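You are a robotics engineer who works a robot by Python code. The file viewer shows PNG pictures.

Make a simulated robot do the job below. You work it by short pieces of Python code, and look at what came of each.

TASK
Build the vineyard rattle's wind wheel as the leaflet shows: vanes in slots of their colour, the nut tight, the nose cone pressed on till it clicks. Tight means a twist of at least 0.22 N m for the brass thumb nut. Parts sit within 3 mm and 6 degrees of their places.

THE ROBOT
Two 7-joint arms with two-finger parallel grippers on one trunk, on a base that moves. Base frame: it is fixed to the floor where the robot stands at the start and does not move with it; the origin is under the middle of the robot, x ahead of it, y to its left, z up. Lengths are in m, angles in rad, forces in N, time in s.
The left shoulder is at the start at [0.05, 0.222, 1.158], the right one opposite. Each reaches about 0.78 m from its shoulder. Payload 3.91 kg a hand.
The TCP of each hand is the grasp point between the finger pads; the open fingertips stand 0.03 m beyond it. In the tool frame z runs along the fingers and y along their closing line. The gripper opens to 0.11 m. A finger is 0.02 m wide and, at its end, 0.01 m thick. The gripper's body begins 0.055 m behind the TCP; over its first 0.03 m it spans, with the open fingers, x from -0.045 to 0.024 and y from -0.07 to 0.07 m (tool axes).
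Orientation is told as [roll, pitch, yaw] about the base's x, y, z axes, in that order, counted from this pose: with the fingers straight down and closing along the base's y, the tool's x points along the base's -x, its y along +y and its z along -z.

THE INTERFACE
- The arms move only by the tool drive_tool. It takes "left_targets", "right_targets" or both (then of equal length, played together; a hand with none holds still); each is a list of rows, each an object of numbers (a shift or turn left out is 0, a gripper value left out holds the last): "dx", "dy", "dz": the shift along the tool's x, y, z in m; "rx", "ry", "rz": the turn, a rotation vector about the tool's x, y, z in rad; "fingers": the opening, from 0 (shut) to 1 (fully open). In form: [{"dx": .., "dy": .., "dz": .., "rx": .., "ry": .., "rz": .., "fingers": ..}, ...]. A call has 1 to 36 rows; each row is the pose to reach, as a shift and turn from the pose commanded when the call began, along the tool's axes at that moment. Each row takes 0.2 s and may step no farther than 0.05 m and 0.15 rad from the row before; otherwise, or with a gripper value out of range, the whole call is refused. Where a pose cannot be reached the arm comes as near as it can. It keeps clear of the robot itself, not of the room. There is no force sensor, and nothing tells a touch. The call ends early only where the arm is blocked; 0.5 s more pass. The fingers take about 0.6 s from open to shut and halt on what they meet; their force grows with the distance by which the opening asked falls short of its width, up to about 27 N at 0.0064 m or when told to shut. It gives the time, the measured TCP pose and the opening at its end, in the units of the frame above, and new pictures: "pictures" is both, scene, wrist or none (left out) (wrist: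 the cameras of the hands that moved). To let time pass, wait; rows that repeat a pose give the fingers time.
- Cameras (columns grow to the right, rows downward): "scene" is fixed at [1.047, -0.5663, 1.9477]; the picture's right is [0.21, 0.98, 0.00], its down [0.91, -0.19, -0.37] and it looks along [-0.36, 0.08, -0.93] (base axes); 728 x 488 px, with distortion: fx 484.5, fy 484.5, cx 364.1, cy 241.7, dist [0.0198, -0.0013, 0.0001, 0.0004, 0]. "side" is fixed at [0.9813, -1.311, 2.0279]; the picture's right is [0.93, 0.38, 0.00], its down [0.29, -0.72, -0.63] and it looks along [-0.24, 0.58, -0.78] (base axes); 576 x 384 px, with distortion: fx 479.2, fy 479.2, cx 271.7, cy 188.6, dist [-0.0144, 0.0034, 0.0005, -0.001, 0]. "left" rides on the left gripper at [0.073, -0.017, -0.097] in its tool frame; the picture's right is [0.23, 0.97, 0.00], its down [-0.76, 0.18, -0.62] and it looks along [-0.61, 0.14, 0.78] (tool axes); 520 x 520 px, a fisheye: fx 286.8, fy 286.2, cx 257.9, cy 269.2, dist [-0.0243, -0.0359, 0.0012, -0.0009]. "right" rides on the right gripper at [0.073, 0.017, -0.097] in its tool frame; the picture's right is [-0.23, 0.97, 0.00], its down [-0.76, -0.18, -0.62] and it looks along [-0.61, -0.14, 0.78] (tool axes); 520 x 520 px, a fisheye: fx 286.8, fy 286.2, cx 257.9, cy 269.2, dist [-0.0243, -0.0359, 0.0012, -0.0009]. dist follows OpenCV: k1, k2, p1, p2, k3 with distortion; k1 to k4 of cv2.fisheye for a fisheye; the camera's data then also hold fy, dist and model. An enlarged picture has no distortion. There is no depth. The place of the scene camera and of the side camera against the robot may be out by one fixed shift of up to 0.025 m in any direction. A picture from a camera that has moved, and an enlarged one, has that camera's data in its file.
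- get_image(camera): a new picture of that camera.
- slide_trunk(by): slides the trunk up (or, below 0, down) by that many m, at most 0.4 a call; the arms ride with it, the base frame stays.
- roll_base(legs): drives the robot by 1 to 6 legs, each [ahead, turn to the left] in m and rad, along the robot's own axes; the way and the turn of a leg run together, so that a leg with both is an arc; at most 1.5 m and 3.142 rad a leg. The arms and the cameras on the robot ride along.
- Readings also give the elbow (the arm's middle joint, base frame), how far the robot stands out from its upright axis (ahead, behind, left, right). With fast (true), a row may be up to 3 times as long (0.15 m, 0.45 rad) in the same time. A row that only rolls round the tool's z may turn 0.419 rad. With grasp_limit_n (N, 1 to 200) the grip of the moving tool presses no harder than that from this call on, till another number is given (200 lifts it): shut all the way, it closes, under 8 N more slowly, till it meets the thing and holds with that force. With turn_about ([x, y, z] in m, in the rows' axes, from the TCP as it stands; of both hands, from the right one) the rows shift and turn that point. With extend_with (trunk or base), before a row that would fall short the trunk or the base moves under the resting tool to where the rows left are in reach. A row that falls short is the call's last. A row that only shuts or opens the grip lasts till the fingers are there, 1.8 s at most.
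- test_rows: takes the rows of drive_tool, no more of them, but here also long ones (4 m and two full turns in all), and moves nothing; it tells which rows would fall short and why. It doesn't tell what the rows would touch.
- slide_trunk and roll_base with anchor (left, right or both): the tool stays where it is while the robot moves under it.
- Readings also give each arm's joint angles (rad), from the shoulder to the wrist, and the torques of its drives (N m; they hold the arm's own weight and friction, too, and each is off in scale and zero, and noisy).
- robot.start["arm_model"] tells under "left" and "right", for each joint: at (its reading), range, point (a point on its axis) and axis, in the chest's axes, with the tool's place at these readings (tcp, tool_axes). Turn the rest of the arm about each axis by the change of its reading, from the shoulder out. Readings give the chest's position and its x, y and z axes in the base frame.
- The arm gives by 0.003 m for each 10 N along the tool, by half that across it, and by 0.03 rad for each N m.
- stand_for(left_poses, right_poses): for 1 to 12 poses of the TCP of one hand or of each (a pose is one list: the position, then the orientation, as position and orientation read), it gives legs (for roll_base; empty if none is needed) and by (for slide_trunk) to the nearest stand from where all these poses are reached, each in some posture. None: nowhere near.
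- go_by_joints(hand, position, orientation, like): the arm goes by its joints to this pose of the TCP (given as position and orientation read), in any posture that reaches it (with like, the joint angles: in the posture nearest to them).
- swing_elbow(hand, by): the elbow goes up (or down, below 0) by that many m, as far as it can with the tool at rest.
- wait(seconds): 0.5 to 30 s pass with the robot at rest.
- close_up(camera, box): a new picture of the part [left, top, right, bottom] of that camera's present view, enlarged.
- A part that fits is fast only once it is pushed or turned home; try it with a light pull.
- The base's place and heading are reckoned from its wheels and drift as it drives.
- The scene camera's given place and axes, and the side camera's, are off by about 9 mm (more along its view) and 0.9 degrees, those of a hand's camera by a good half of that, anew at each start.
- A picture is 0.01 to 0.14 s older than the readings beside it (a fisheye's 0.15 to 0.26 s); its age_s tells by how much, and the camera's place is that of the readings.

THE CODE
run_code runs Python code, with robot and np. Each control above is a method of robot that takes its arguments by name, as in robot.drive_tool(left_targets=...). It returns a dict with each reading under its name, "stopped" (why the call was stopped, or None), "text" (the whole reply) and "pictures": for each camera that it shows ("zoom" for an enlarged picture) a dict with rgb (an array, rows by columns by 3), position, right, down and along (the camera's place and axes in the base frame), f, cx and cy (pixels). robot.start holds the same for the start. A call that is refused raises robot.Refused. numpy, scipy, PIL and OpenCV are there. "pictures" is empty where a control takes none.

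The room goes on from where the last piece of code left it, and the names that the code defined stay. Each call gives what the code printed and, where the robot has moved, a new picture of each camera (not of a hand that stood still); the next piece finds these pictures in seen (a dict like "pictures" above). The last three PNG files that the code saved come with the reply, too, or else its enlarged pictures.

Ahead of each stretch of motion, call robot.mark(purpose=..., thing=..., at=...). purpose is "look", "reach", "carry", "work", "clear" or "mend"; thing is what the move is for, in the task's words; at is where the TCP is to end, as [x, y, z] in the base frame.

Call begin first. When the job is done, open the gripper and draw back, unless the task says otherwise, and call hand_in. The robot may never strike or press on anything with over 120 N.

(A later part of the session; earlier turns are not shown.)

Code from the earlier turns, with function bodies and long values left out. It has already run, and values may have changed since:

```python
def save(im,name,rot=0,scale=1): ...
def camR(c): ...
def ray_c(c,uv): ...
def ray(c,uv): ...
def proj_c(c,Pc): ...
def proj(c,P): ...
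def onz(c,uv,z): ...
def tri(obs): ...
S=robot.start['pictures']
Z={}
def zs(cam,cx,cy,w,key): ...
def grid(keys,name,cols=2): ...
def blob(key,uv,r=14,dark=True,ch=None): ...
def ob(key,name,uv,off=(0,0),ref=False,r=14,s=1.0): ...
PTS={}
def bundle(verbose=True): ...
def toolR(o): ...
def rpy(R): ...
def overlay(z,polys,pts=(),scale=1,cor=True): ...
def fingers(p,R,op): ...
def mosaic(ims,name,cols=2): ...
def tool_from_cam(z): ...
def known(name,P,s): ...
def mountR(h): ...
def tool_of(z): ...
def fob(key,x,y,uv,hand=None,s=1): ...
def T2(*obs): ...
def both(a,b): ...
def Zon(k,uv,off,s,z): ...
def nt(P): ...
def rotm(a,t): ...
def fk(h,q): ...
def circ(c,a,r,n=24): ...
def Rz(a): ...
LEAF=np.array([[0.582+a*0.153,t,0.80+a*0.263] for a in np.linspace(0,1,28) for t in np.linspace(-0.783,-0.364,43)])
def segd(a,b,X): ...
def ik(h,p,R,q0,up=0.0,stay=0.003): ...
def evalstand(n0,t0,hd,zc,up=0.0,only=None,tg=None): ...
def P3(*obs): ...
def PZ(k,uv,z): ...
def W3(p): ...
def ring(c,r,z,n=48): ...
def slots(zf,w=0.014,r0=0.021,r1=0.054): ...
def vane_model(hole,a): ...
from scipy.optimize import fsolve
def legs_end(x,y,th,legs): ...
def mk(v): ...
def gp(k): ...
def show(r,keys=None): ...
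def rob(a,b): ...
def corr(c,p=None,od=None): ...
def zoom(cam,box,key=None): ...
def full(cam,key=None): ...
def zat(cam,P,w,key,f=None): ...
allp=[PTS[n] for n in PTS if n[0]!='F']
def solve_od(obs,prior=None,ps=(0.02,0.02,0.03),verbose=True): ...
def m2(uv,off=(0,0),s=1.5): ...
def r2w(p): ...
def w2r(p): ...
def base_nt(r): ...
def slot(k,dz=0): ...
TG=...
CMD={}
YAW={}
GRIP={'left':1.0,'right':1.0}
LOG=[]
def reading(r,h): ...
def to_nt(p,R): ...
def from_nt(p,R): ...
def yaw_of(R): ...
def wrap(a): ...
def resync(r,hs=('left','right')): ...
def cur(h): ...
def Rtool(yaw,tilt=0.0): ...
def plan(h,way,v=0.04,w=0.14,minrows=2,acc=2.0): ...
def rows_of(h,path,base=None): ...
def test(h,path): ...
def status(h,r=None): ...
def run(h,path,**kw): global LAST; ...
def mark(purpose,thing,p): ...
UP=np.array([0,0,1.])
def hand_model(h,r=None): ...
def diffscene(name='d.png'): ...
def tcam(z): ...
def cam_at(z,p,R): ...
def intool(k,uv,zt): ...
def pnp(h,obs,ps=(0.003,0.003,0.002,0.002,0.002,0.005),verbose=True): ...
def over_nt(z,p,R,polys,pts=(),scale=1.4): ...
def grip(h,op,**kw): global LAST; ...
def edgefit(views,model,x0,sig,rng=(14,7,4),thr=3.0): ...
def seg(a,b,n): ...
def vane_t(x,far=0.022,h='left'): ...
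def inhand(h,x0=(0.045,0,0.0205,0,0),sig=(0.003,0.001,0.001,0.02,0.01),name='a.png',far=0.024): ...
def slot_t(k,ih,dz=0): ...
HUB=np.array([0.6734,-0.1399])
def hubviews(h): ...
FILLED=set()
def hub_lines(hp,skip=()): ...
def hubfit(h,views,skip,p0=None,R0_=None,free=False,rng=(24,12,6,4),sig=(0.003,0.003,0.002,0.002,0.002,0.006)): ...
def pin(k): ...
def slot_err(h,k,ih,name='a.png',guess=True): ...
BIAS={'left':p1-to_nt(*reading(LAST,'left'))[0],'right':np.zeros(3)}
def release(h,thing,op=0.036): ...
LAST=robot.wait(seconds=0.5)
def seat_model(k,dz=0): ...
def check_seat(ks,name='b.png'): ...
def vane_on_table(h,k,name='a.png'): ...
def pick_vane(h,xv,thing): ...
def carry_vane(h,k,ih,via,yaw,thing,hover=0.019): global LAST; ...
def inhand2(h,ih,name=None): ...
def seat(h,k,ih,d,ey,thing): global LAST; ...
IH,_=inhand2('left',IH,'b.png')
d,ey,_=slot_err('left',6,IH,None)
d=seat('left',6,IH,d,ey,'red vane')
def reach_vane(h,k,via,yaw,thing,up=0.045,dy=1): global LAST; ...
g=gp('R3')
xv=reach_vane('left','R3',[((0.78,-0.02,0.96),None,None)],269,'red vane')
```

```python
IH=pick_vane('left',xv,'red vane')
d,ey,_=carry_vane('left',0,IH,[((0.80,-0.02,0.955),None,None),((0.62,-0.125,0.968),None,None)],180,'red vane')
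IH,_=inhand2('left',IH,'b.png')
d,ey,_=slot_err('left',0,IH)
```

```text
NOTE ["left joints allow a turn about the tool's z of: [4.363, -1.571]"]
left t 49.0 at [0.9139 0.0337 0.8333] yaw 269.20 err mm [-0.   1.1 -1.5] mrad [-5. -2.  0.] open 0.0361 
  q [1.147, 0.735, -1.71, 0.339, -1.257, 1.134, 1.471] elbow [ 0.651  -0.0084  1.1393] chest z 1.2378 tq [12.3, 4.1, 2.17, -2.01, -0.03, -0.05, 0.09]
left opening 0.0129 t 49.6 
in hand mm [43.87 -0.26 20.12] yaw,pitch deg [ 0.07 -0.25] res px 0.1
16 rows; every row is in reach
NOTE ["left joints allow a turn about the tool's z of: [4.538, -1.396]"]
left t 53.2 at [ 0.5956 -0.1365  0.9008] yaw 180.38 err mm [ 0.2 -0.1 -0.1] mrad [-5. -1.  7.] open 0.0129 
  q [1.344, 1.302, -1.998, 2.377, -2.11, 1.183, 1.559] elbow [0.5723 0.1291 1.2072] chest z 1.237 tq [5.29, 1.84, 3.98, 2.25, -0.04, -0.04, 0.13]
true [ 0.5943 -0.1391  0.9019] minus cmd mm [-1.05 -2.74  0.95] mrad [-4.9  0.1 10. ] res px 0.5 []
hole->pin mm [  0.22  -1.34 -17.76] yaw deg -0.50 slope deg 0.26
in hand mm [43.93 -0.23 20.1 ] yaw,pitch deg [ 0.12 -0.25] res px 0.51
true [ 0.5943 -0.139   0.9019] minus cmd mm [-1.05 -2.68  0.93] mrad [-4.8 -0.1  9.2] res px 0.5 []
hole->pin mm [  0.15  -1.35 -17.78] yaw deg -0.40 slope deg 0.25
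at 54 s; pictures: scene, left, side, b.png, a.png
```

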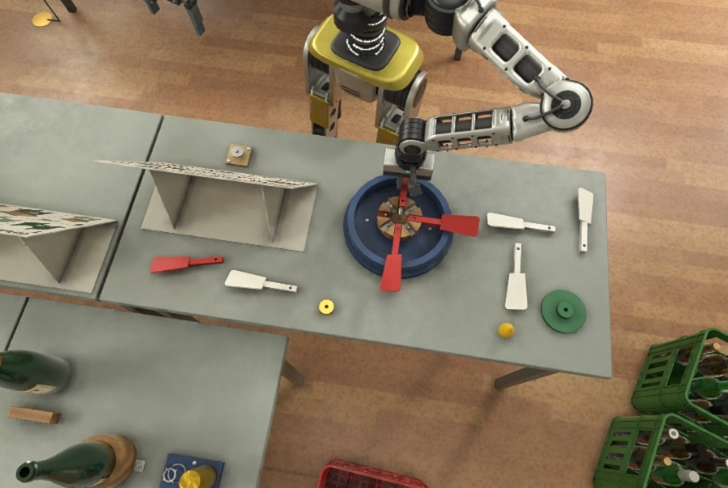

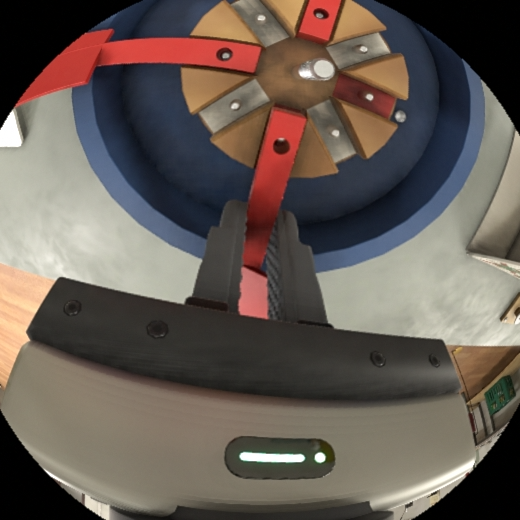

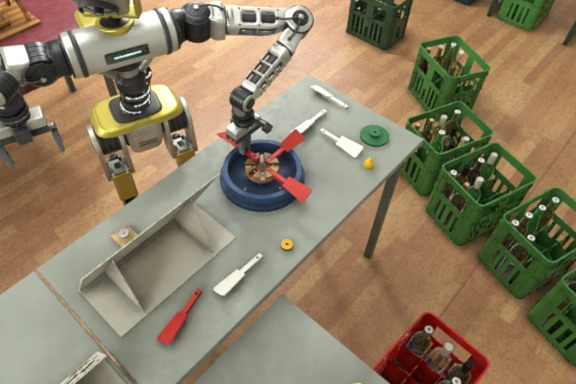

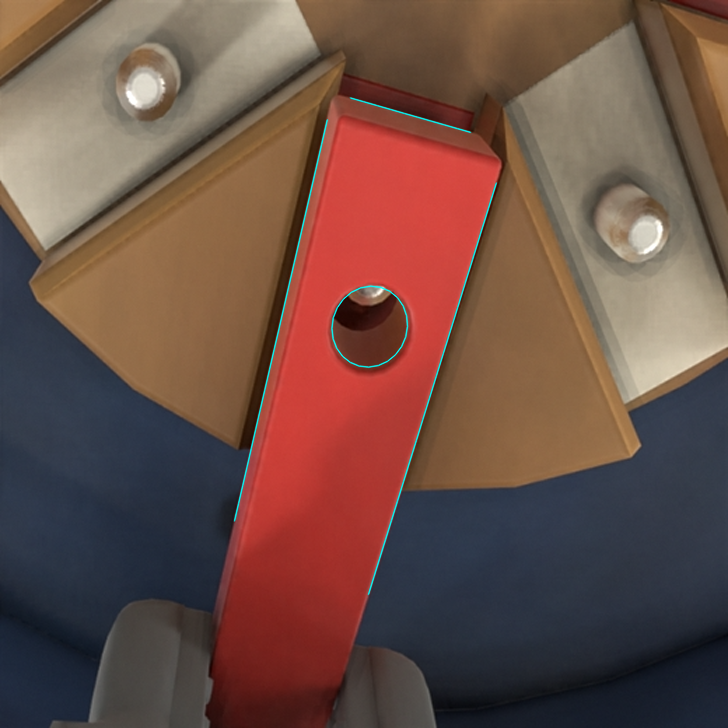

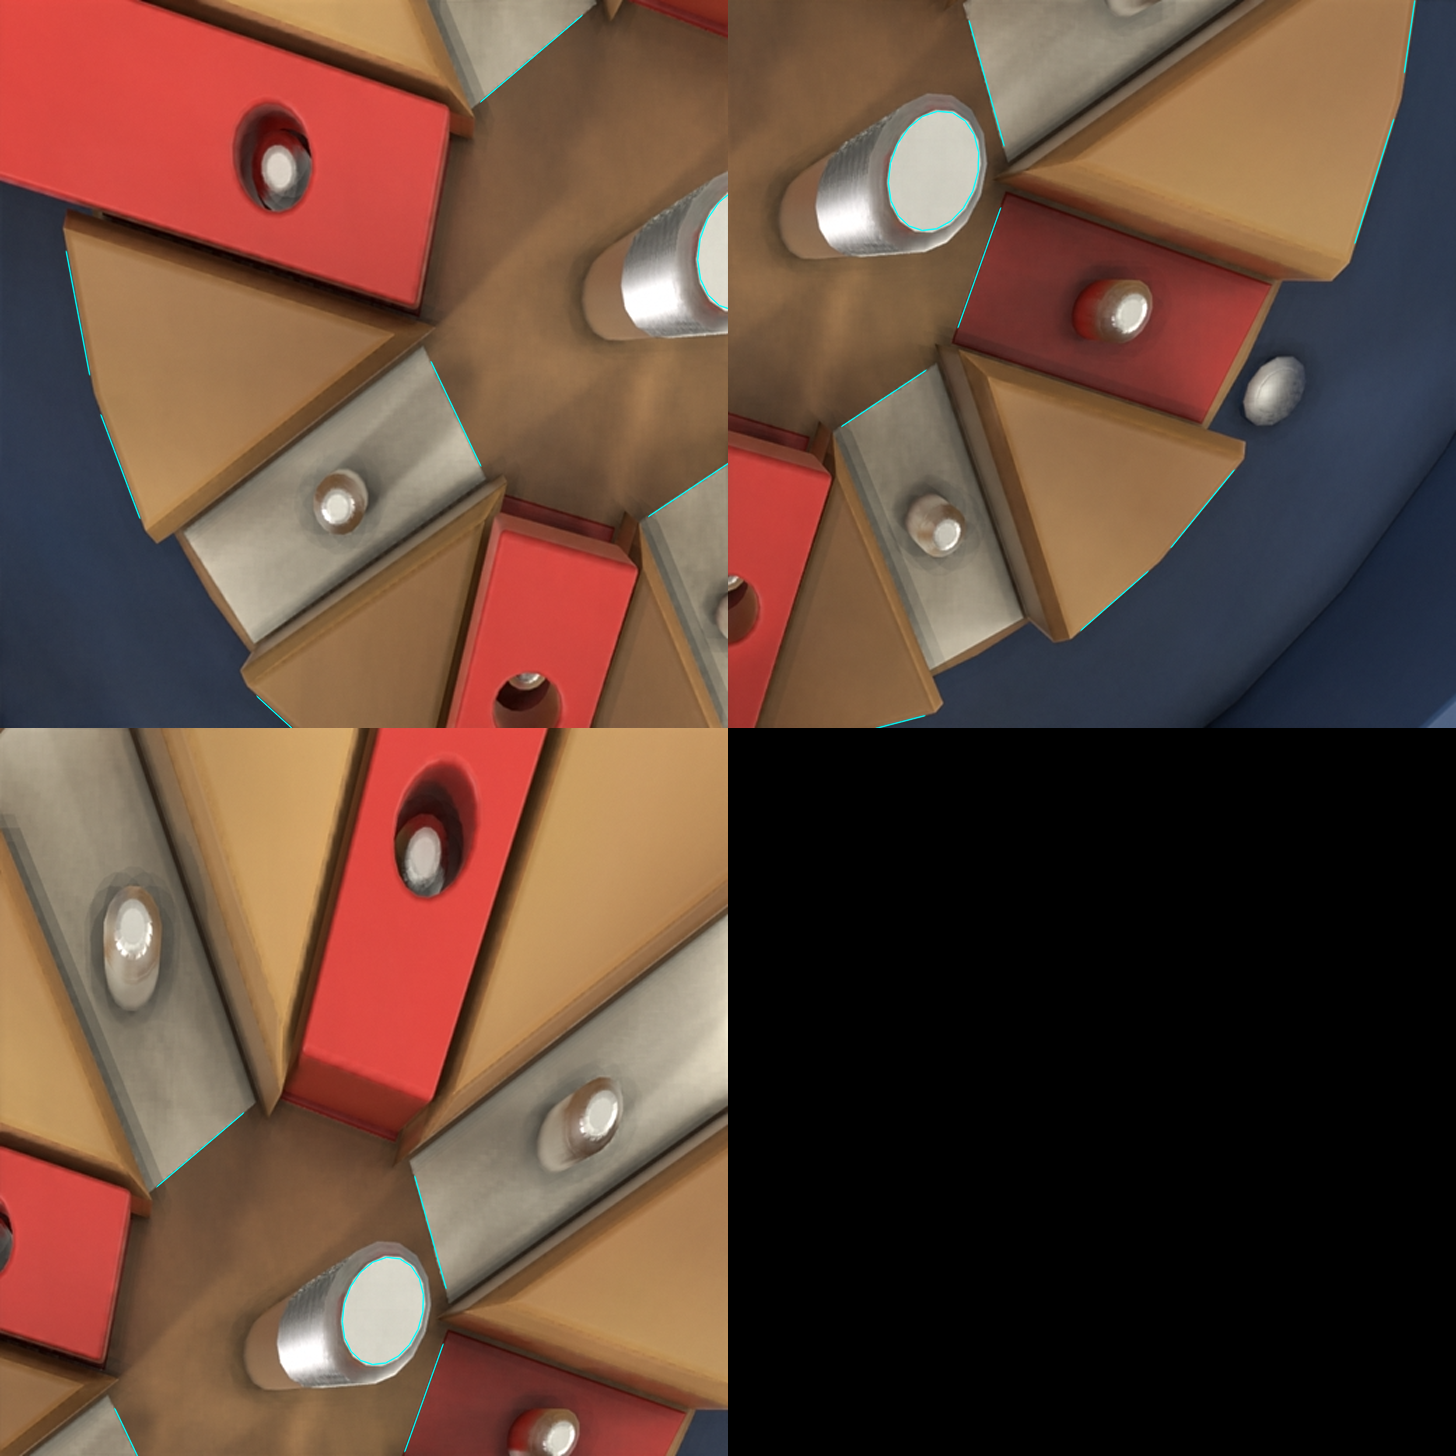

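```python
d=seat('left',0,IH,d-UP*0.0007,ey,'red vane')
```

```text
NOTE ["left joints allow a turn about the tool's z of: [4.712, -1.396]"]
left t 54.9 at [ 0.5945 -0.1374  0.8841] yaw 179.75 err mm [-1.  -0.   0.8] mrad [-2.  3.  3.] open 0.0129 
  q [1.306, 1.274, -2.009, 2.337, -2.142, 1.15, 1.559] elbow [0.578  0.1221 1.2046] chest z 1.2372 tq [4.23, 1.23, 2.86, 1.18, -0.06, -0.28, 0.08]
in hand mm [44.   -0.25 20.09] yaw,pitch deg [-0.02 -0.25] res px 0.28
true [ 0.5954 -0.1395  0.8868] minus cmd mm [-0.16 -2.1   3.54] mrad [-4.3  2.7  4.9] res px 0.53 []
hole->pin mm [-0.8  -0.41 -2.59] yaw deg 0.25 slope deg 0.40
at 55 s; pictures: scene, left, side, a.png
```

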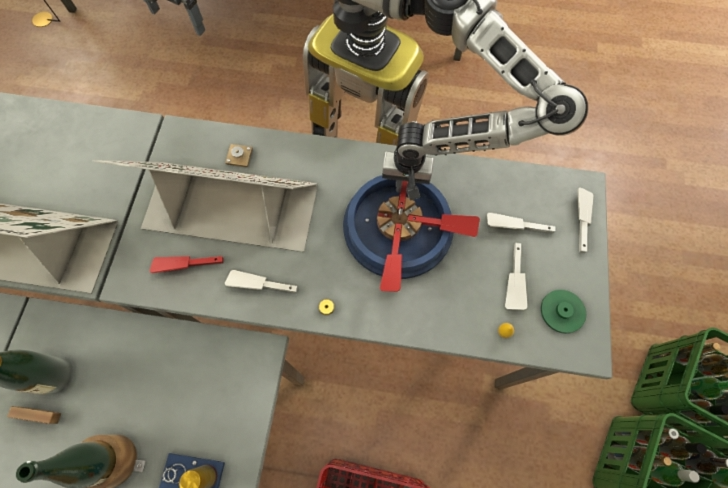

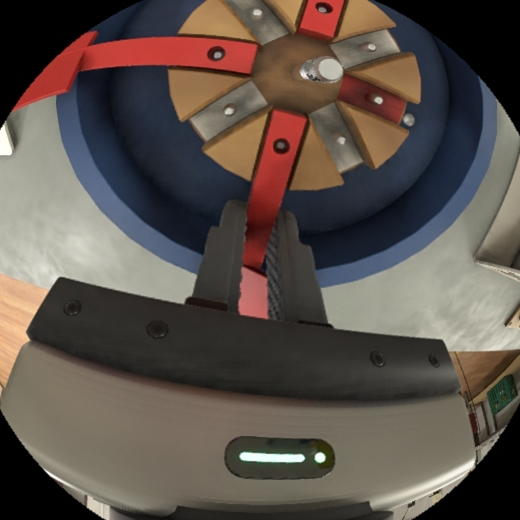

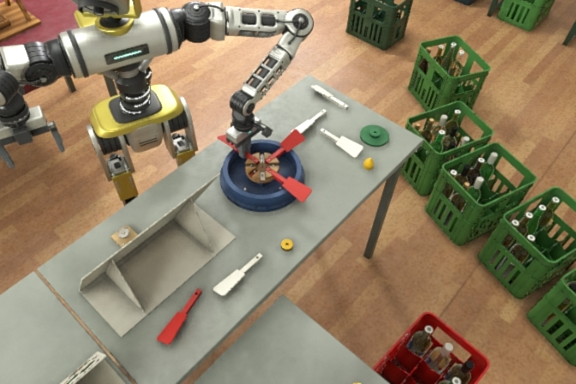

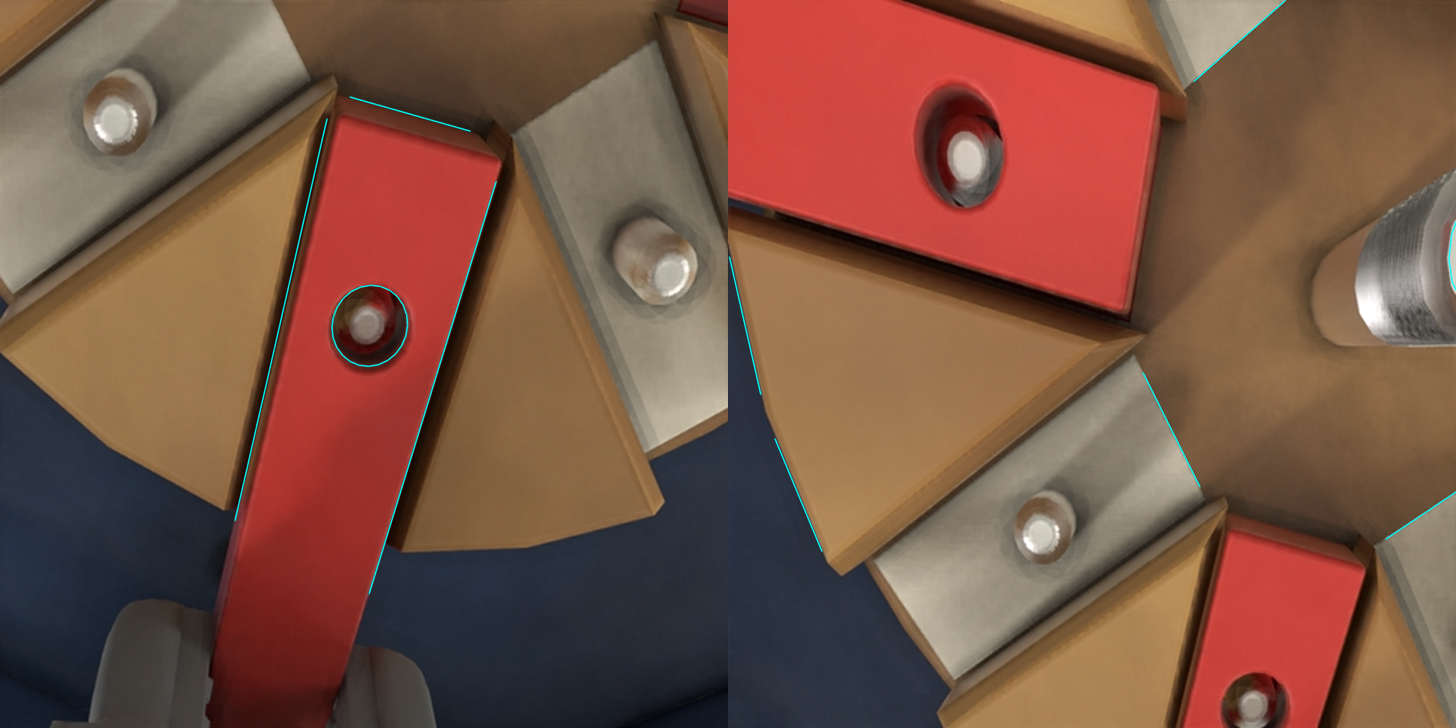

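```python
FILLED.add(0)
def elbow_family(h,pw,n=120):
    """all postures (j1..j4) with the wrist at pw (chest axes), j2<pi/2 branch"""
    sg=1 if h=='left' else -1; sh=np.array([0.05,sg*0.2222,0]); a,b=0.2983,0.2887; d=pw-sh; L=np.linalg.norm(d)
    if L>a+b: return []
    u=d/L; x=(a*a-b*b+L*L)/(2*L); r=np.sqrt(max(a*a-x*x,0)); e1=UP-u*u[2]; e1/=np.linalg.norm(e1); e2=np.cross(e1,u)*sg
    out=[]
    for ph in np.radians(np.arange(-30,120,1.5)):
        E=sh+u*x+r*(e1*np.cos(ph)+e2*np.sin(ph)); v=(E-sh)/a
        j2=np.arcsin(np.clip(sg*v[1],-1,1)); j1=np.arctan2(v[0],-v[2])
        f=(pw-E)/b; f-=v*(f@v); f/=np.linalg.norm(f)
        fx=np.array([np.cos(j1),0,np.sin(j1)]); fy=np.cross(v,fx)
        j3=np.arctan2(sg*(f@fy),f@fx)
        out.append((np.degrees(ph),j1,j2,j3,E))
    return out
q=np.array(LAST['left_joint angles']); _,_,P,_=fk('left',q); fam=elbow_family('left',P[5]); i=np.argmin([np.linalg.norm(f[4]-P[3]) for f in fam]); print(q,fam[i])
```

```text
[ 1.306  1.274 -2.009  2.337 -2.142  1.15   1.559] (np.float64(75.0), np.float64(1.2438226800052012), np.float64(1.209804494597658), np.float64(1.9538425670155097), array([ 0.1498,  0.5013, -0.0338]))
at 55 s; pictures: none, as the robot has not moved
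```

```python
def clear_at(h,n0,t0,hd,P,j3lim=2.4,zc=1.237,best=True,ph0=None):
    c=np.array([n0,t0,zc]); Q=Rz(np.radians(hd)); w=np.array(P)+UP*0.19; out=[]
    for ph,j1,j2,j3,E in elbow_family(h,Q.T@(w-c)):
        if 0<j3<j3lim and j2>-0.35 and -1<j1<2.8: Ew=Q@E+c; out.append((segd(Ew,w,LEAF),ph,j1,j2,j3,Ew))
    if not out: return None
    return max(out,key=lambda o:o[0]) if ph0 is None else min(out,key=lambda o:abs(o[1]-ph0))
for hd in (21,30,38,45,54):
    a=np.radians(hd); n0=0.436-0.12*np.cos(a)-0.17*np.sin(a)
    for t0 in (-0.30,-0.40,-0.48,-0.56):
        o=[clear_at('right',n0,t0,hd,P,lim) for P,lim in [(gp('R4'),2.5),(gp('R4'),2.3),(gp('R4'),2.1),(gp('W4'),2.3),(slot(2),2.3),(slot(3),2.3)]]
        print(hd,round(n0,3),t0,[None if x is None else round(x[0],3) for x in o],np.round(o[0][1:5],2))
print('left')
for hd in (-38,-54,-70):
    a=np.radians(-hd); n0=0.436-0.12*np.cos(a)-0.17*np.sin(a)
    for t0 in (-0.45,-0.55,-0.65):
        o=[clear_at('left',n0,t0,hd,P,lim) for P,lim in [(gp('R4'),2.5),(gp('R4'),2.3),(gp('R4'),2.1),(gp('W4'),2.3)]]
        print(hd,round(n0,3),t0,[None if x is None else round(x[0],3) for x in o],None if o[0] is None else np.round(o[0][1:5],2))
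```

```text
21 0.263 -0.3 [np.float64(0.049), np.float64(0.043), np.float64(0.037), np.float64(0.065), np.float64(0.117), np.float64(0.115)] [39.    1.51  0.93  2.49]
21 0.263 -0.4 [np.float64(0.056), np.float64(0.05), np.float64(0.042), np.float64(0.06), np.float64(0.117), np.float64(0.108)] [42.    1.54  0.77  2.47]
21 0.263 -0.48 [np.float64(0.06), np.float64(0.055), np.float64(0.047), np.float64(0.03), np.float64(0.113), None] [42.    1.54  0.59  2.47]
21 0.263 -0.56 [np.float64(0.061), np.float64(0.055), np.float64(0.048), None, None, None] [40.5   1.52  0.38  2.49]
30 0.247 -0.3 [np.float64(0.05), np.float64(0.045), np.float64(0.04), np.float64(0.071), np.float64(0.114), np.float64(0.114)] [39.    1.51  1.15  2.48]
30 0.247 -0.4 [np.float64(0.058), np.float64(0.052), np.float64(0.046), np.float64(0.07), np.float64(0.115), np.float64(0.109)] [42.    1.56  1.    2.48]
30 0.247 -0.48 [np.float64(0.064), np.float64(0.058), np.float64(0.051), np.float64(0.057), np.float64(0.115), np.float64(0.106)] [42.    1.56  0.82  2.49]
30 0.247 -0.56 [np.float64(0.066), np.float64(0.061), np.float64(0.054), None, None, None] [42.    1.54  0.62  2.47]
38 0.237 -0.3 [np.float64(0.051), np.float64(0.047), np.float64(0.045), np.float64(0.076), np.float64(0.11), np.float64(0.114)] [39.    1.48  1.35  2.45]
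38 0.237 -0.4 [np.float64(0.058), np.float64(0.053), np.float64(0.049), np.float64(0.077), np.float64(0.113), np.float64(0.111)] [43.5   1.56  1.22  2.46]
38 0.237 -0.48 [np.float64(0.065), np.float64(0.06), np.float64(0.055), np.float64(0.071), np.float64(0.113), np.float64(0.103)] [43.5   1.58  1.04  2.48]
38 0.237 -0.56 [np.float64(0.07), np.float64(0.065), np.float64(0.058), np.float64(0.041), np.float64(0.117), None] [42.    1.57  0.83  2.5 ]
45 0.231 -0.3 [np.float64(0.052), np.float64(0.051), np.float64(0.05), np.float64(0.078), np.float64(0.107), np.float64(0.113)] [37.5   1.36  1.52  2.34]
45 0.231 -0.4 [np.float64(0.058), np.float64(0.055), np.float64(0.052), np.float64(0.083), np.float64(0.111), np.float64(0.112)] [43.5   1.59  1.4   2.49]
45 0.231 -0.48 [np.float64(0.065), np.float64(0.061), np.float64(0.057), np.float64(0.081), np.float64(0.111), np.float64(0.104)] [45.    1.58  1.24  2.47]
45 0.231 -0.56 [np.float64(0.072), np.float64(0.068), np.float64(0.062), np.float64(0.065), np.float64(0.112), None] [43.5   1.59  1.04  2.49]
Traceback (most recent call last):
  File "code46", line 12, in <module>
    print(hd,round(n0,3),t0,[None if x is None else round(x[0],3) for x in o],np.round(o[0][1:5],2))
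                                                                                       ~~~~^^^^^
TypeError: 'NoneType' object is not subscriptable
at 55 s; pictures: none, as the robot has not moved
```

```python
for hd in (-45,-55,-65,-75):
    n0=0.225
    for t0 in (-0.45,-0.55,-0.62,-0.69):
        o=[clear_at('left',n0,t0,hd,P,lim) for P,lim in [(gp('R4'),2.5),(gp('R4'),2.3),(gp('R4'),2.1),(gp('W4'),2.3)]]
        print(hd,t0,[None if x is None else float(round(x[0],3)) for x in o],None if o[0] is None else np.round(o[0][1:5],2))
TC=[('left','R4',gp('R4'),284.6),('left','p2',slot(2),270),('left','W4',gp('W4'),269),('left','p3',slot(3),315),('left','p1',slot(1),225),('left','nut',(0.907,-0.283,0.833),180)]
for hd,t0 in [(-50,-0.62),(-60,-0.60)]: print(hd,t0); evalstand(0.225,t0,hd,1.237,0.03,tg=TC); evalstand(0.225,t0,hd,1.237,0.0,tg=TC)
print('D')
TD=[t for t in TG if t[1] in('W1','p1','W2','p7','W3','p5','nut','cone','disc')]+[('left','p3',slot(3),-45),('left','wash',(0.532,-0.589,0.848),90),('left','stud',(*HUB,0.93),180)]
evalstand(0.225,-0.21,-45,1.237,tg=TD)
```

```text
-45 -0.45 [0.056, 0.053, 0.05, 0.081] [37.5   1.43  0.39  2.49]
-45 -0.55 [0.07, 0.067, 0.062, 0.075] [40.5   1.53  0.69  2.48]
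-45 -0.62 [0.072, 0.068, 0.063, 0.071] [42.    1.57  0.89  2.49]
-45 -0.69 [0.069, 0.064, 0.06, 0.067] [43.5   1.58  1.08  2.49]
-55 -0.45 [0.072, 0.07, 0.066, 0.088] [39.    1.51  0.69  2.49]
-55 -0.55 [0.078, 0.075, 0.071, 0.081] [43.5   1.57  1.    2.47]
-55 -0.62 [0.076, 0.073, 0.068, 0.077] [45.    1.6   1.2   2.48]
-55 -0.69 [0.07, 0.067, 0.066, 0.077] [46.5   1.61  1.39  2.48]
-65 -0.45 [0.08, 0.079, 0.076, 0.091] [42.    1.54  1.    2.47]
-65 -0.55 [0.081, 0.079, 0.077, None] [46.5   1.58  1.31  2.45]
-65 -0.62 [0.076, 0.075, 0.074, None] [48.    1.64  1.51  2.5 ]
-65 -0.69 [None, None, None, None] None
-75 -0.45 [0.084, 0.082, 0.081, None] [43.5   1.59  1.3   2.5 ]
-75 -0.55 [None, None, None, None] None
-75 -0.62 [None, None, None, None] None
-75 -0.69 [None, None, None, None] None
-50 -0.62
left R4 err 0.000 [ 1.67  1.1  -2.54  1.38 -1.28  0.73  2.82] elbow [ 0.72 -0.46  1.23] clear 0.074
left p2 err 0.000 [ 0.54  2.07 -2.05  1.7  -0.35  0.32  0.98] elbow [ 0.59 -0.29  1.34] clear 0.156
left W4 err 0.000 [ 1.66  1.49 -2.54  1.21 -1.16  0.78  1.97] elbow [ 0.68 -0.35  1.22] clear 0.072
left p3 err 0.000 [ 0.48  1.96 -1.98  1.43 -0.21  0.5   1.69] elbow [ 0.61 -0.29  1.32] clear 0.162
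left p1 err 0.000 [ 0.5   2.08 -2.22  1.76 -2.83 -0.27  2.63] elbow [ 0.59 -0.29  1.35] clear 0.199
left nut err 0.001 [ 1.09  1.34 -2.54  0.57 -0.18  0.9  -0.4 ] elbow [ 0.69 -0.38  1.19] clear 0.074
left R4 err 0.000 [ 1.33  1.22 -2.    1.38 -1.53  0.91  2.86] elbow [ 0.71 -0.43  1.2 ] clear 0.063
left p2 err 0.000 [ 1.19  2.31 -2.18  1.7  -1.32  0.68  1.62] elbow [ 0.49 -0.23  1.3 ] clear 0.156
left W4 err 0.000 [ 1.26  1.51 -2.08  1.21 -1.23  0.81  1.99] elbow [ 0.67 -0.35  1.22] clear 0.069
left p3 err 0.000 [ 1.39  2.22 -2.16  1.43 -1.3   0.87  2.3 ] elbow [ 0.51 -0.23  1.26] clear 0.168
left p1 err 0.000 [ 0.32  2.02 -2.15  1.75 -2.45 -0.32  2.32] elbow [ 0.61 -0.3   1.34] clear 0.199
left nut err 0.000 [ 0.72  1.39 -1.85  0.55 -0.56  0.94 -0.29] elbow [ 0.68 -0.36  1.18] clear 0.071
-60 -0.6
left R4 err 0.000 [ 1.72  1.37 -2.54  1.47 -1.42  0.76  2.89] elbow [ 0.73 -0.45  1.23] clear 0.076
left p2 err 0.000 [ 0.62  2.1  -2.37  1.68 -2.83 -0.33  3.53] elbow [ 0.63 -0.32  1.34] clear 0.154
left W4 err 0.000 [-0.77  1.81 -0.63  1.28 -0.33  0.49  1.52] elbow [ 0.72 -0.43  1.27] clear 0.098
left p3 err 0.000 [ 0.82  2.08 -2.38  1.42 -0.15  0.5   1.6 ] elbow [ 0.62 -0.31  1.32] clear 0.160
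left p1 err 0.006 [ 0.75  2.21 -2.54  1.74 -2.83 -0.29  2.59] elbow [ 0.59 -0.3   1.35] clear 0.195
left nut err 0.001 [ 0.51  1.49 -2.1   0.65  0.03  0.86 -0.5 ] elbow [ 0.7  -0.39  1.2 ] clear 0.083
left R4 err 0.000 [ 1.32  1.43 -2.05  1.47 -1.53  0.85  2.9 ] elbow [ 0.72 -0.43  1.21] clear 0.070
left p2 err 0.000 [ 0.41  2.   -2.31  1.68 -2.41 -0.4   3.2 ] elbow [ 0.65 -0.34  1.33] clear 0.150
left W4 err 0.000 [ 1.35  1.72 -2.25  1.27 -1.18  0.74  1.97] elbow [ 0.68 -0.36  1.23] clear 0.076
left p3 err 0.000 [ 1.35  2.39 -2.26  1.42 -1.17  0.79  2.2 ] elbow [ 0.52 -0.25  1.27] clear 0.167
left p1 err 0.006 [ 0.75  2.21 -2.54  1.74 -2.83 -0.29  2.59] elbow [ 0.59 -0.3   1.35] clear 0.194
left nut err 0.000 [ 0.53  1.49 -2.14  0.63  0.05  0.86 -0.51] elbow [ 0.7 -0.4  1.2] clear 0.082
D
left W1 err 0.000 [ 1.23  2.18 -2.36  1.74 -1.47  0.49  1.77] elbow [0.49 0.2  1.28] clear 0.560
left p1 err 0.000 [ 1.41  1.31 -2.1   2.29 -2.09  1.11  2.68] elbow [0.68 0.05 1.21] clear 0.199
left W2 err 0.000 [ 0.48  1.67 -2.54  1.21 -2.27 -0.65  1.48] elbow [0.61 0.14 1.25] clear 0.548
left p7 err 0.000 [ 1.24  1.77 -2.06  2.37 -2.17  0.99  0.77] elbow [0.6  0.15 1.24] clear 0.301
left W3 err 0.000 [ 1.36  1.94 -2.28  1.48 -1.34  0.69 -2.95] elbow [0.55 0.18 1.24] clear 0.526
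left p5 err 0.000 [ 1.37  1.67 -1.98  1.99 -1.83  1.01 -1.18] elbow [0.62 0.13 1.23] clear 0.281
left nut err 0.000 [ 1.22  0.68 -1.77  0.64 -1.39  1.1   0.72] elbow [ 0.7  -0.13  1.15] clear 0.168
left cone err 0.000 [ 0.82  1.33 -1.79  0.55 -0.76  0.98 -0.24] elbow [0.66 0.07 1.17] clear 0.453
left disc err 0.001 [ 0.18  1.28 -1.56  0.15 -0.21  1.14 -0.7 ] elbow [0.63 0.1  1.13] clear 0.477
left p3 err 0.000 [ 1.46  1.32 -2.02  1.92 -1.81  1.06 -2.47] elbow [0.68 0.05 1.22] clear 0.168
left wash err 0.000 [ 1.28 -0.13 -1.87  0.84 -1.63  1.19  0.24] elbow [ 0.57 -0.32  1.15] clear 0.163
left stud err 0.000 [ 1.44  1.63 -1.92  2.26 -1.89  1.2   1.47] elbow [0.63 0.12 1.23] clear 0.239
at 55 s; pictures: none, as the robot has not moved
```

```python
zoom('side',[0,0,180,120],'t1'); zoom('scene',[0,0,240,160],'t2'); fr=full('right'); zoom('right',[0,230,110,420],'t3')
mosaic([overlay(Z['t1'],[],scale=1.25),overlay(Z['t2'],[]),overlay(fr,[],scale=1.3),overlay(Z['t3'],[],scale=1.3)],'a.png')
print(nt(onz(corr(S['scene']),[(42,19),(70,10)],0.0)))
```

```text
[[-0.5498 -2.0795  0.    ]
 [-0.6307 -1.9616 -0.    ]]
at 55 s; pictures: a.png
```

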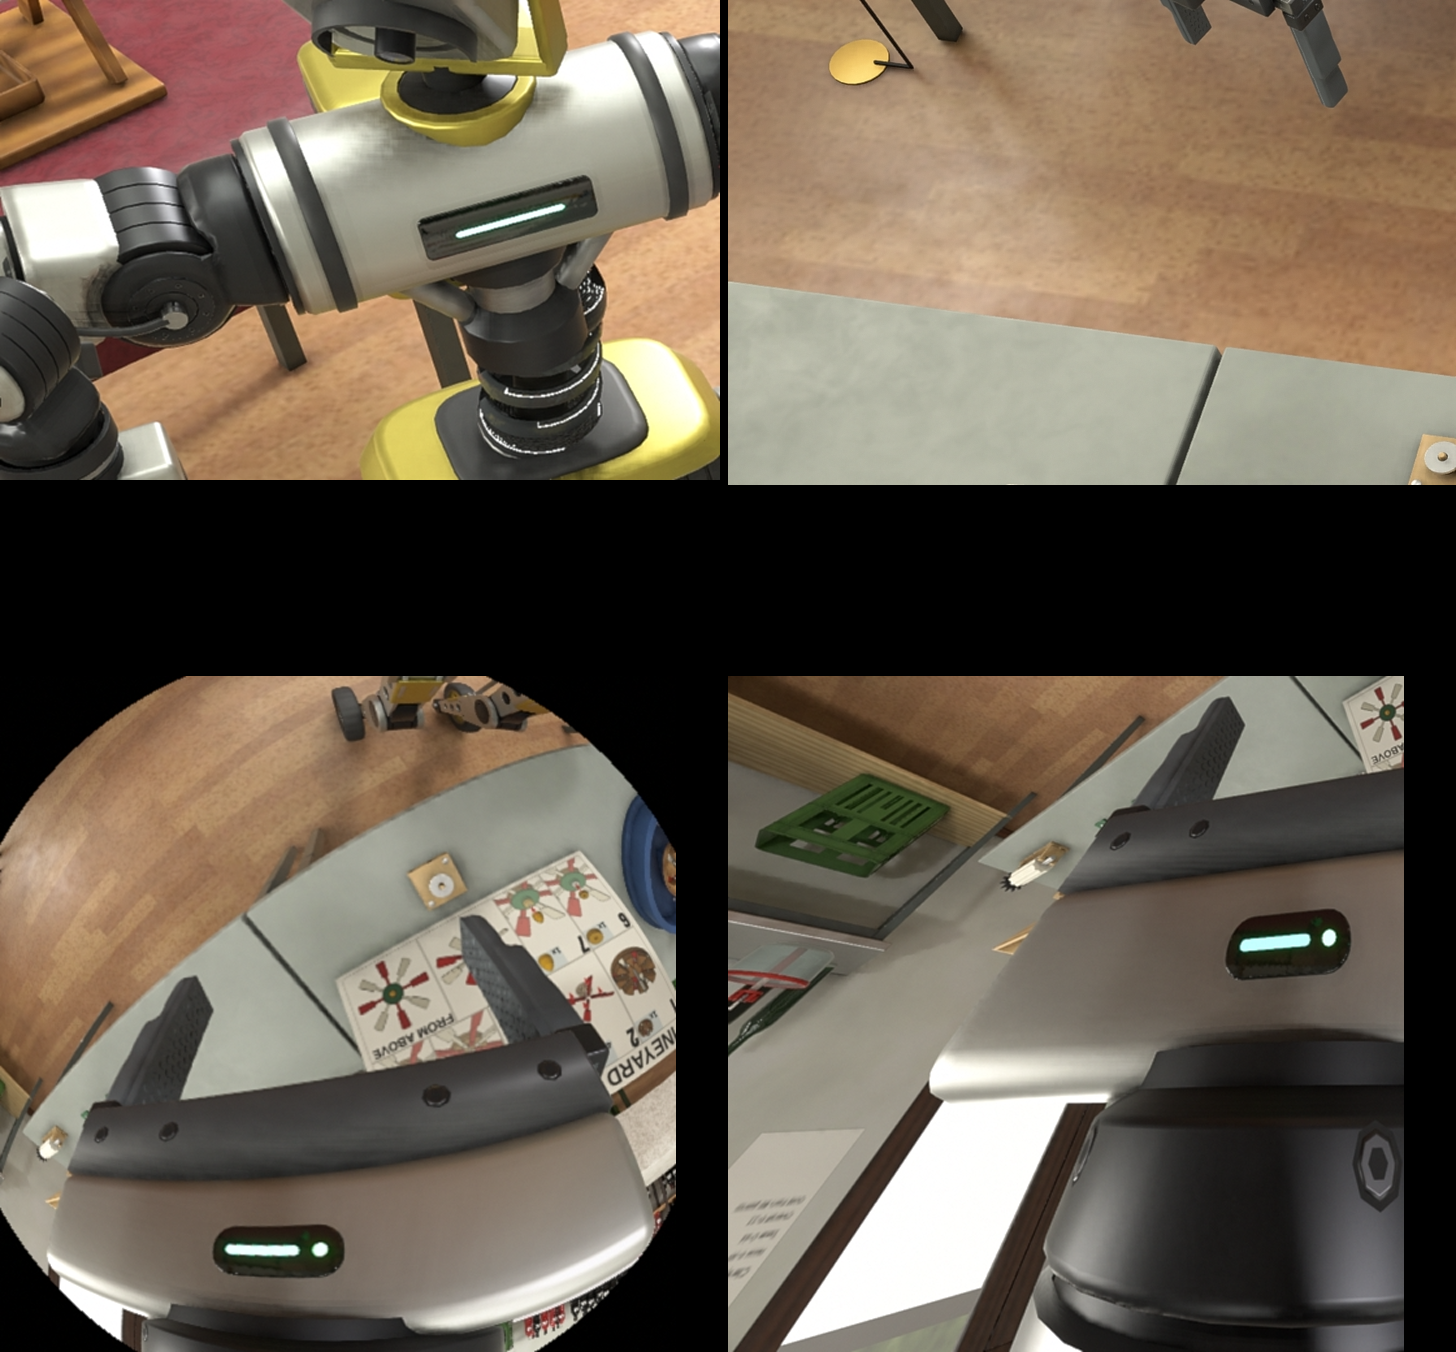

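```python
print(nt(onz(corr(S['side']),[(41.5,22.5),(0,41)],0.81)))
b=base_nt(LAST); print(b)
def rf2nt(x,y,z,b): return np.array([b[0],b[1],0])+Rz(b[2])@np.array([x,y,z])
hp=rf2nt(0.375,0.455,1.135,b); print(hp)
p0,y0=cur('left')
path=plan('left',[(p0+UP*0.045+[0.001,0.001,0],y0+1,None),(p0+[0.05,0.03,0.12],None,None),(hp,270,None)])
test('left',path)
def mk(v): return [[-0.05,-0.2],[0.0,float(v[0])],[float(v[1]),0.0],[0.0,float(np.radians(-55)-b[2]+0.2-v[0])]]
v=fsolve(lambda v:np.array(legs_end(*b,mk(v))[:2])-[0.222,-0.57],[-1.0,0.3]); print(mk(v))
release('left','red vane')
mark('reach','red vane',gp('R4')); run('left',path)
check_seat([0,4,6])
def roll(legs):
    global LAST
    old={h:(np.array(LAST[h+'_position']),LAST[h+'_orientation'][2]) for h in CMD}; h0=LAST['robot x, y, heading'][2]
    r=robot.roll_base(legs=legs); LAST=r; LOG.append(r); print(r['robot x, y, heading'],r['stopped'],'t',r['time'])
    for h in CMD: YAW[h]+=wrap(r['robot x, y, heading'][2]-h0)
    resync(r); b=base_nt(r); print('base',b,np.degrees(b[2]))
roll(mk(v)); status('left')
```

```text
[[-0.6594 -0.1552  0.81  ]
 [-0.6626 -0.3505  0.81  ]]
(np.float64(0.2630465988950015), np.float64(-0.29231391999999523), np.float64(-0.364805253446586))
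[ 0.7757 -0.001   1.135 ]
15 rows; every row is in reach
[[-0.05, -0.2], [0.0, -0.9940794333831735], [0.30008246949989986, 0.0], [0.0, 0.5989535982328782]]
left opening 0.0358 t 55.5 
NOTE ["left joints allow a turn about the tool's z of: [5.061, -0.698]"]
left t 59.0 at [0.7744 0.0018 1.1359] yaw 270.06 err mm [-1.3  2.9  0.9] mrad [-2.  1.  1.] open 0.0129 
  q [1.873, 1.454, -1.607, 1.73, -1.494, 1.824, 2.213] elbow [0.5384 0.1504 1.2509] chest z 1.2365 tq [6.42, -3.22, 5.94, -1.15, 0.03, 0.13, 0.04]
[-0.0007, -0.637, -1.345] None t 66.2
base (np.float64(0.21972933959703672), np.float64(-0.5875536785809032), np.float64(-0.9798052534465861)) -56.138705767235344
left t 66.2 at [ 0.8078 -0.6438  1.1344] yaw 234.48 err mm [0. 0. 0.] mrad [0. 0. 0.] open 0.0129 
  q [1.864, 1.456, -1.602, 1.731, -1.496, 1.82, 2.215] elbow [ 0.705  -0.3838  1.251 ] chest z 1.237 tq [6.82, -2.74, 6.07, -0.63, 0.02, -0.01, 0.04]
at 66 s; pictures: scene, right, left, side, b.png
```

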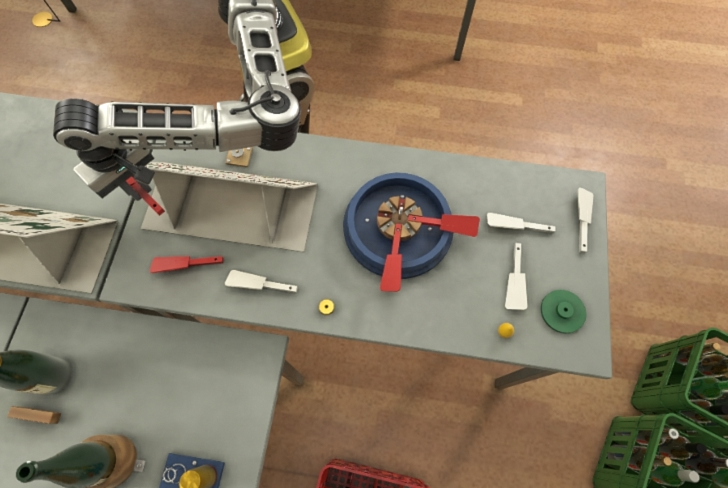

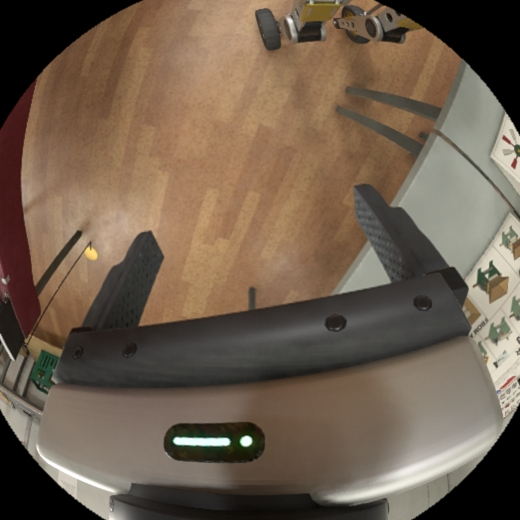

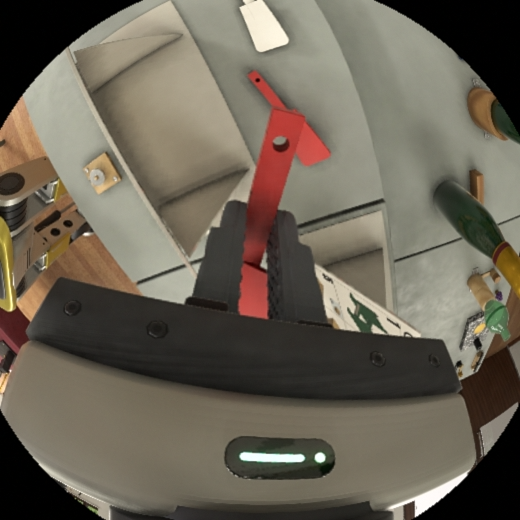

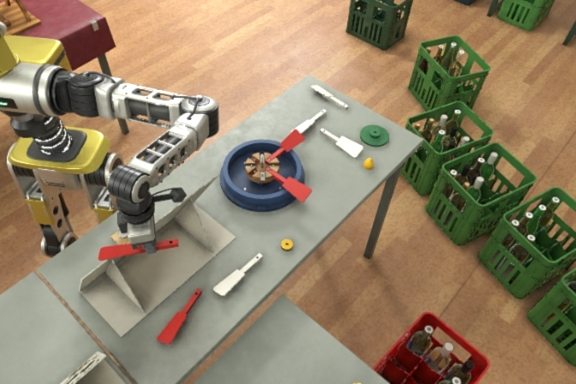

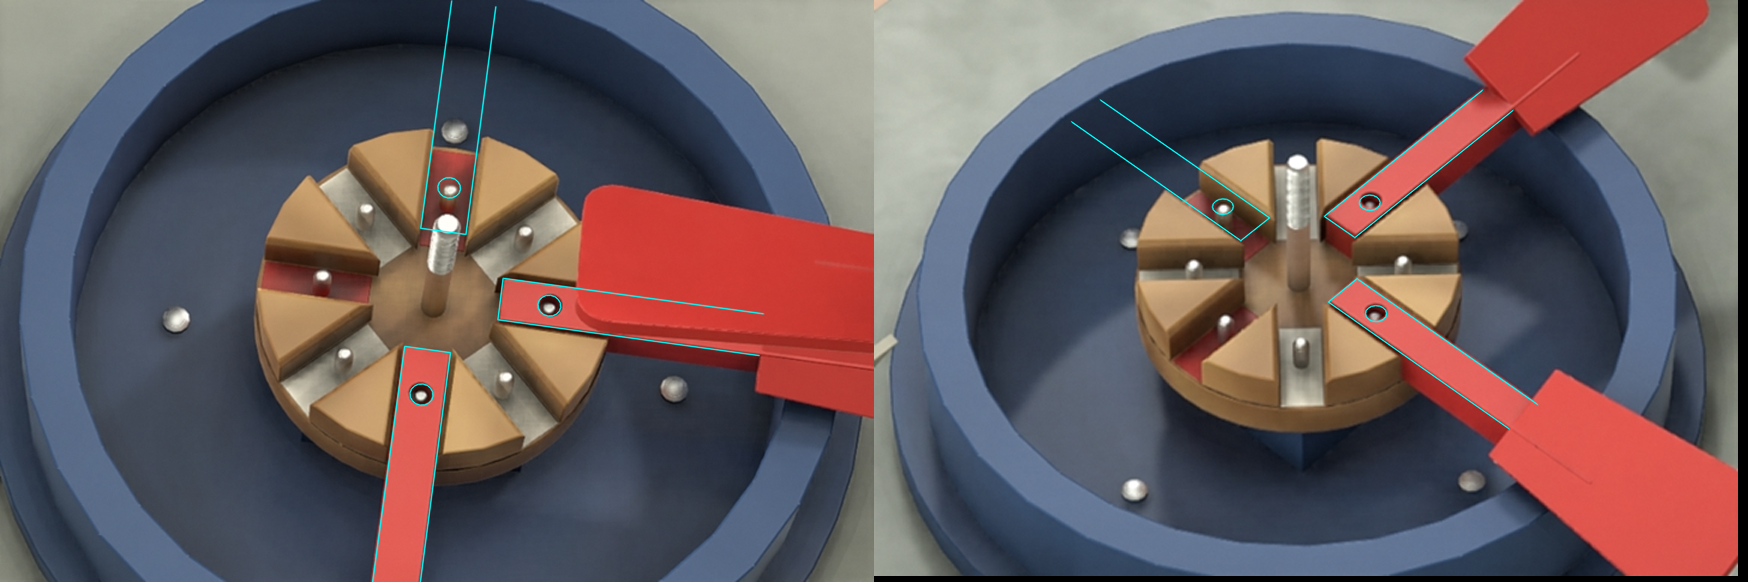

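```python
FILLED.discard(0)
_run=run
def run(h,path,**kw):
    assert abs(path[0][2]-GRIP[h])<0.2, 'path was planned for another opening'
    return _run(h,path,**kw)
fl=full('left')
zat('left',PTS['R4'],70,'A1',fl); zat('left',PTS['wash'],60,'A2',fl)
IH,im=inhand2('left',IH)
zs('left',180,30,70,'A3')
cor=[W3(np.array(q)) for q in [(0.775,-0.3645,0.8014)]]
mosaic([overlay(Z[k],[],allp+cor,scale=1.4) for k in ['A1','A2','A3']]+[im],'a.png')
```

```text
in hand mm [44.61 -0.72 20.12] yaw,pitch deg [-0.08 -0.25] res px 1.03
at 66 s; pictures: a.png
```

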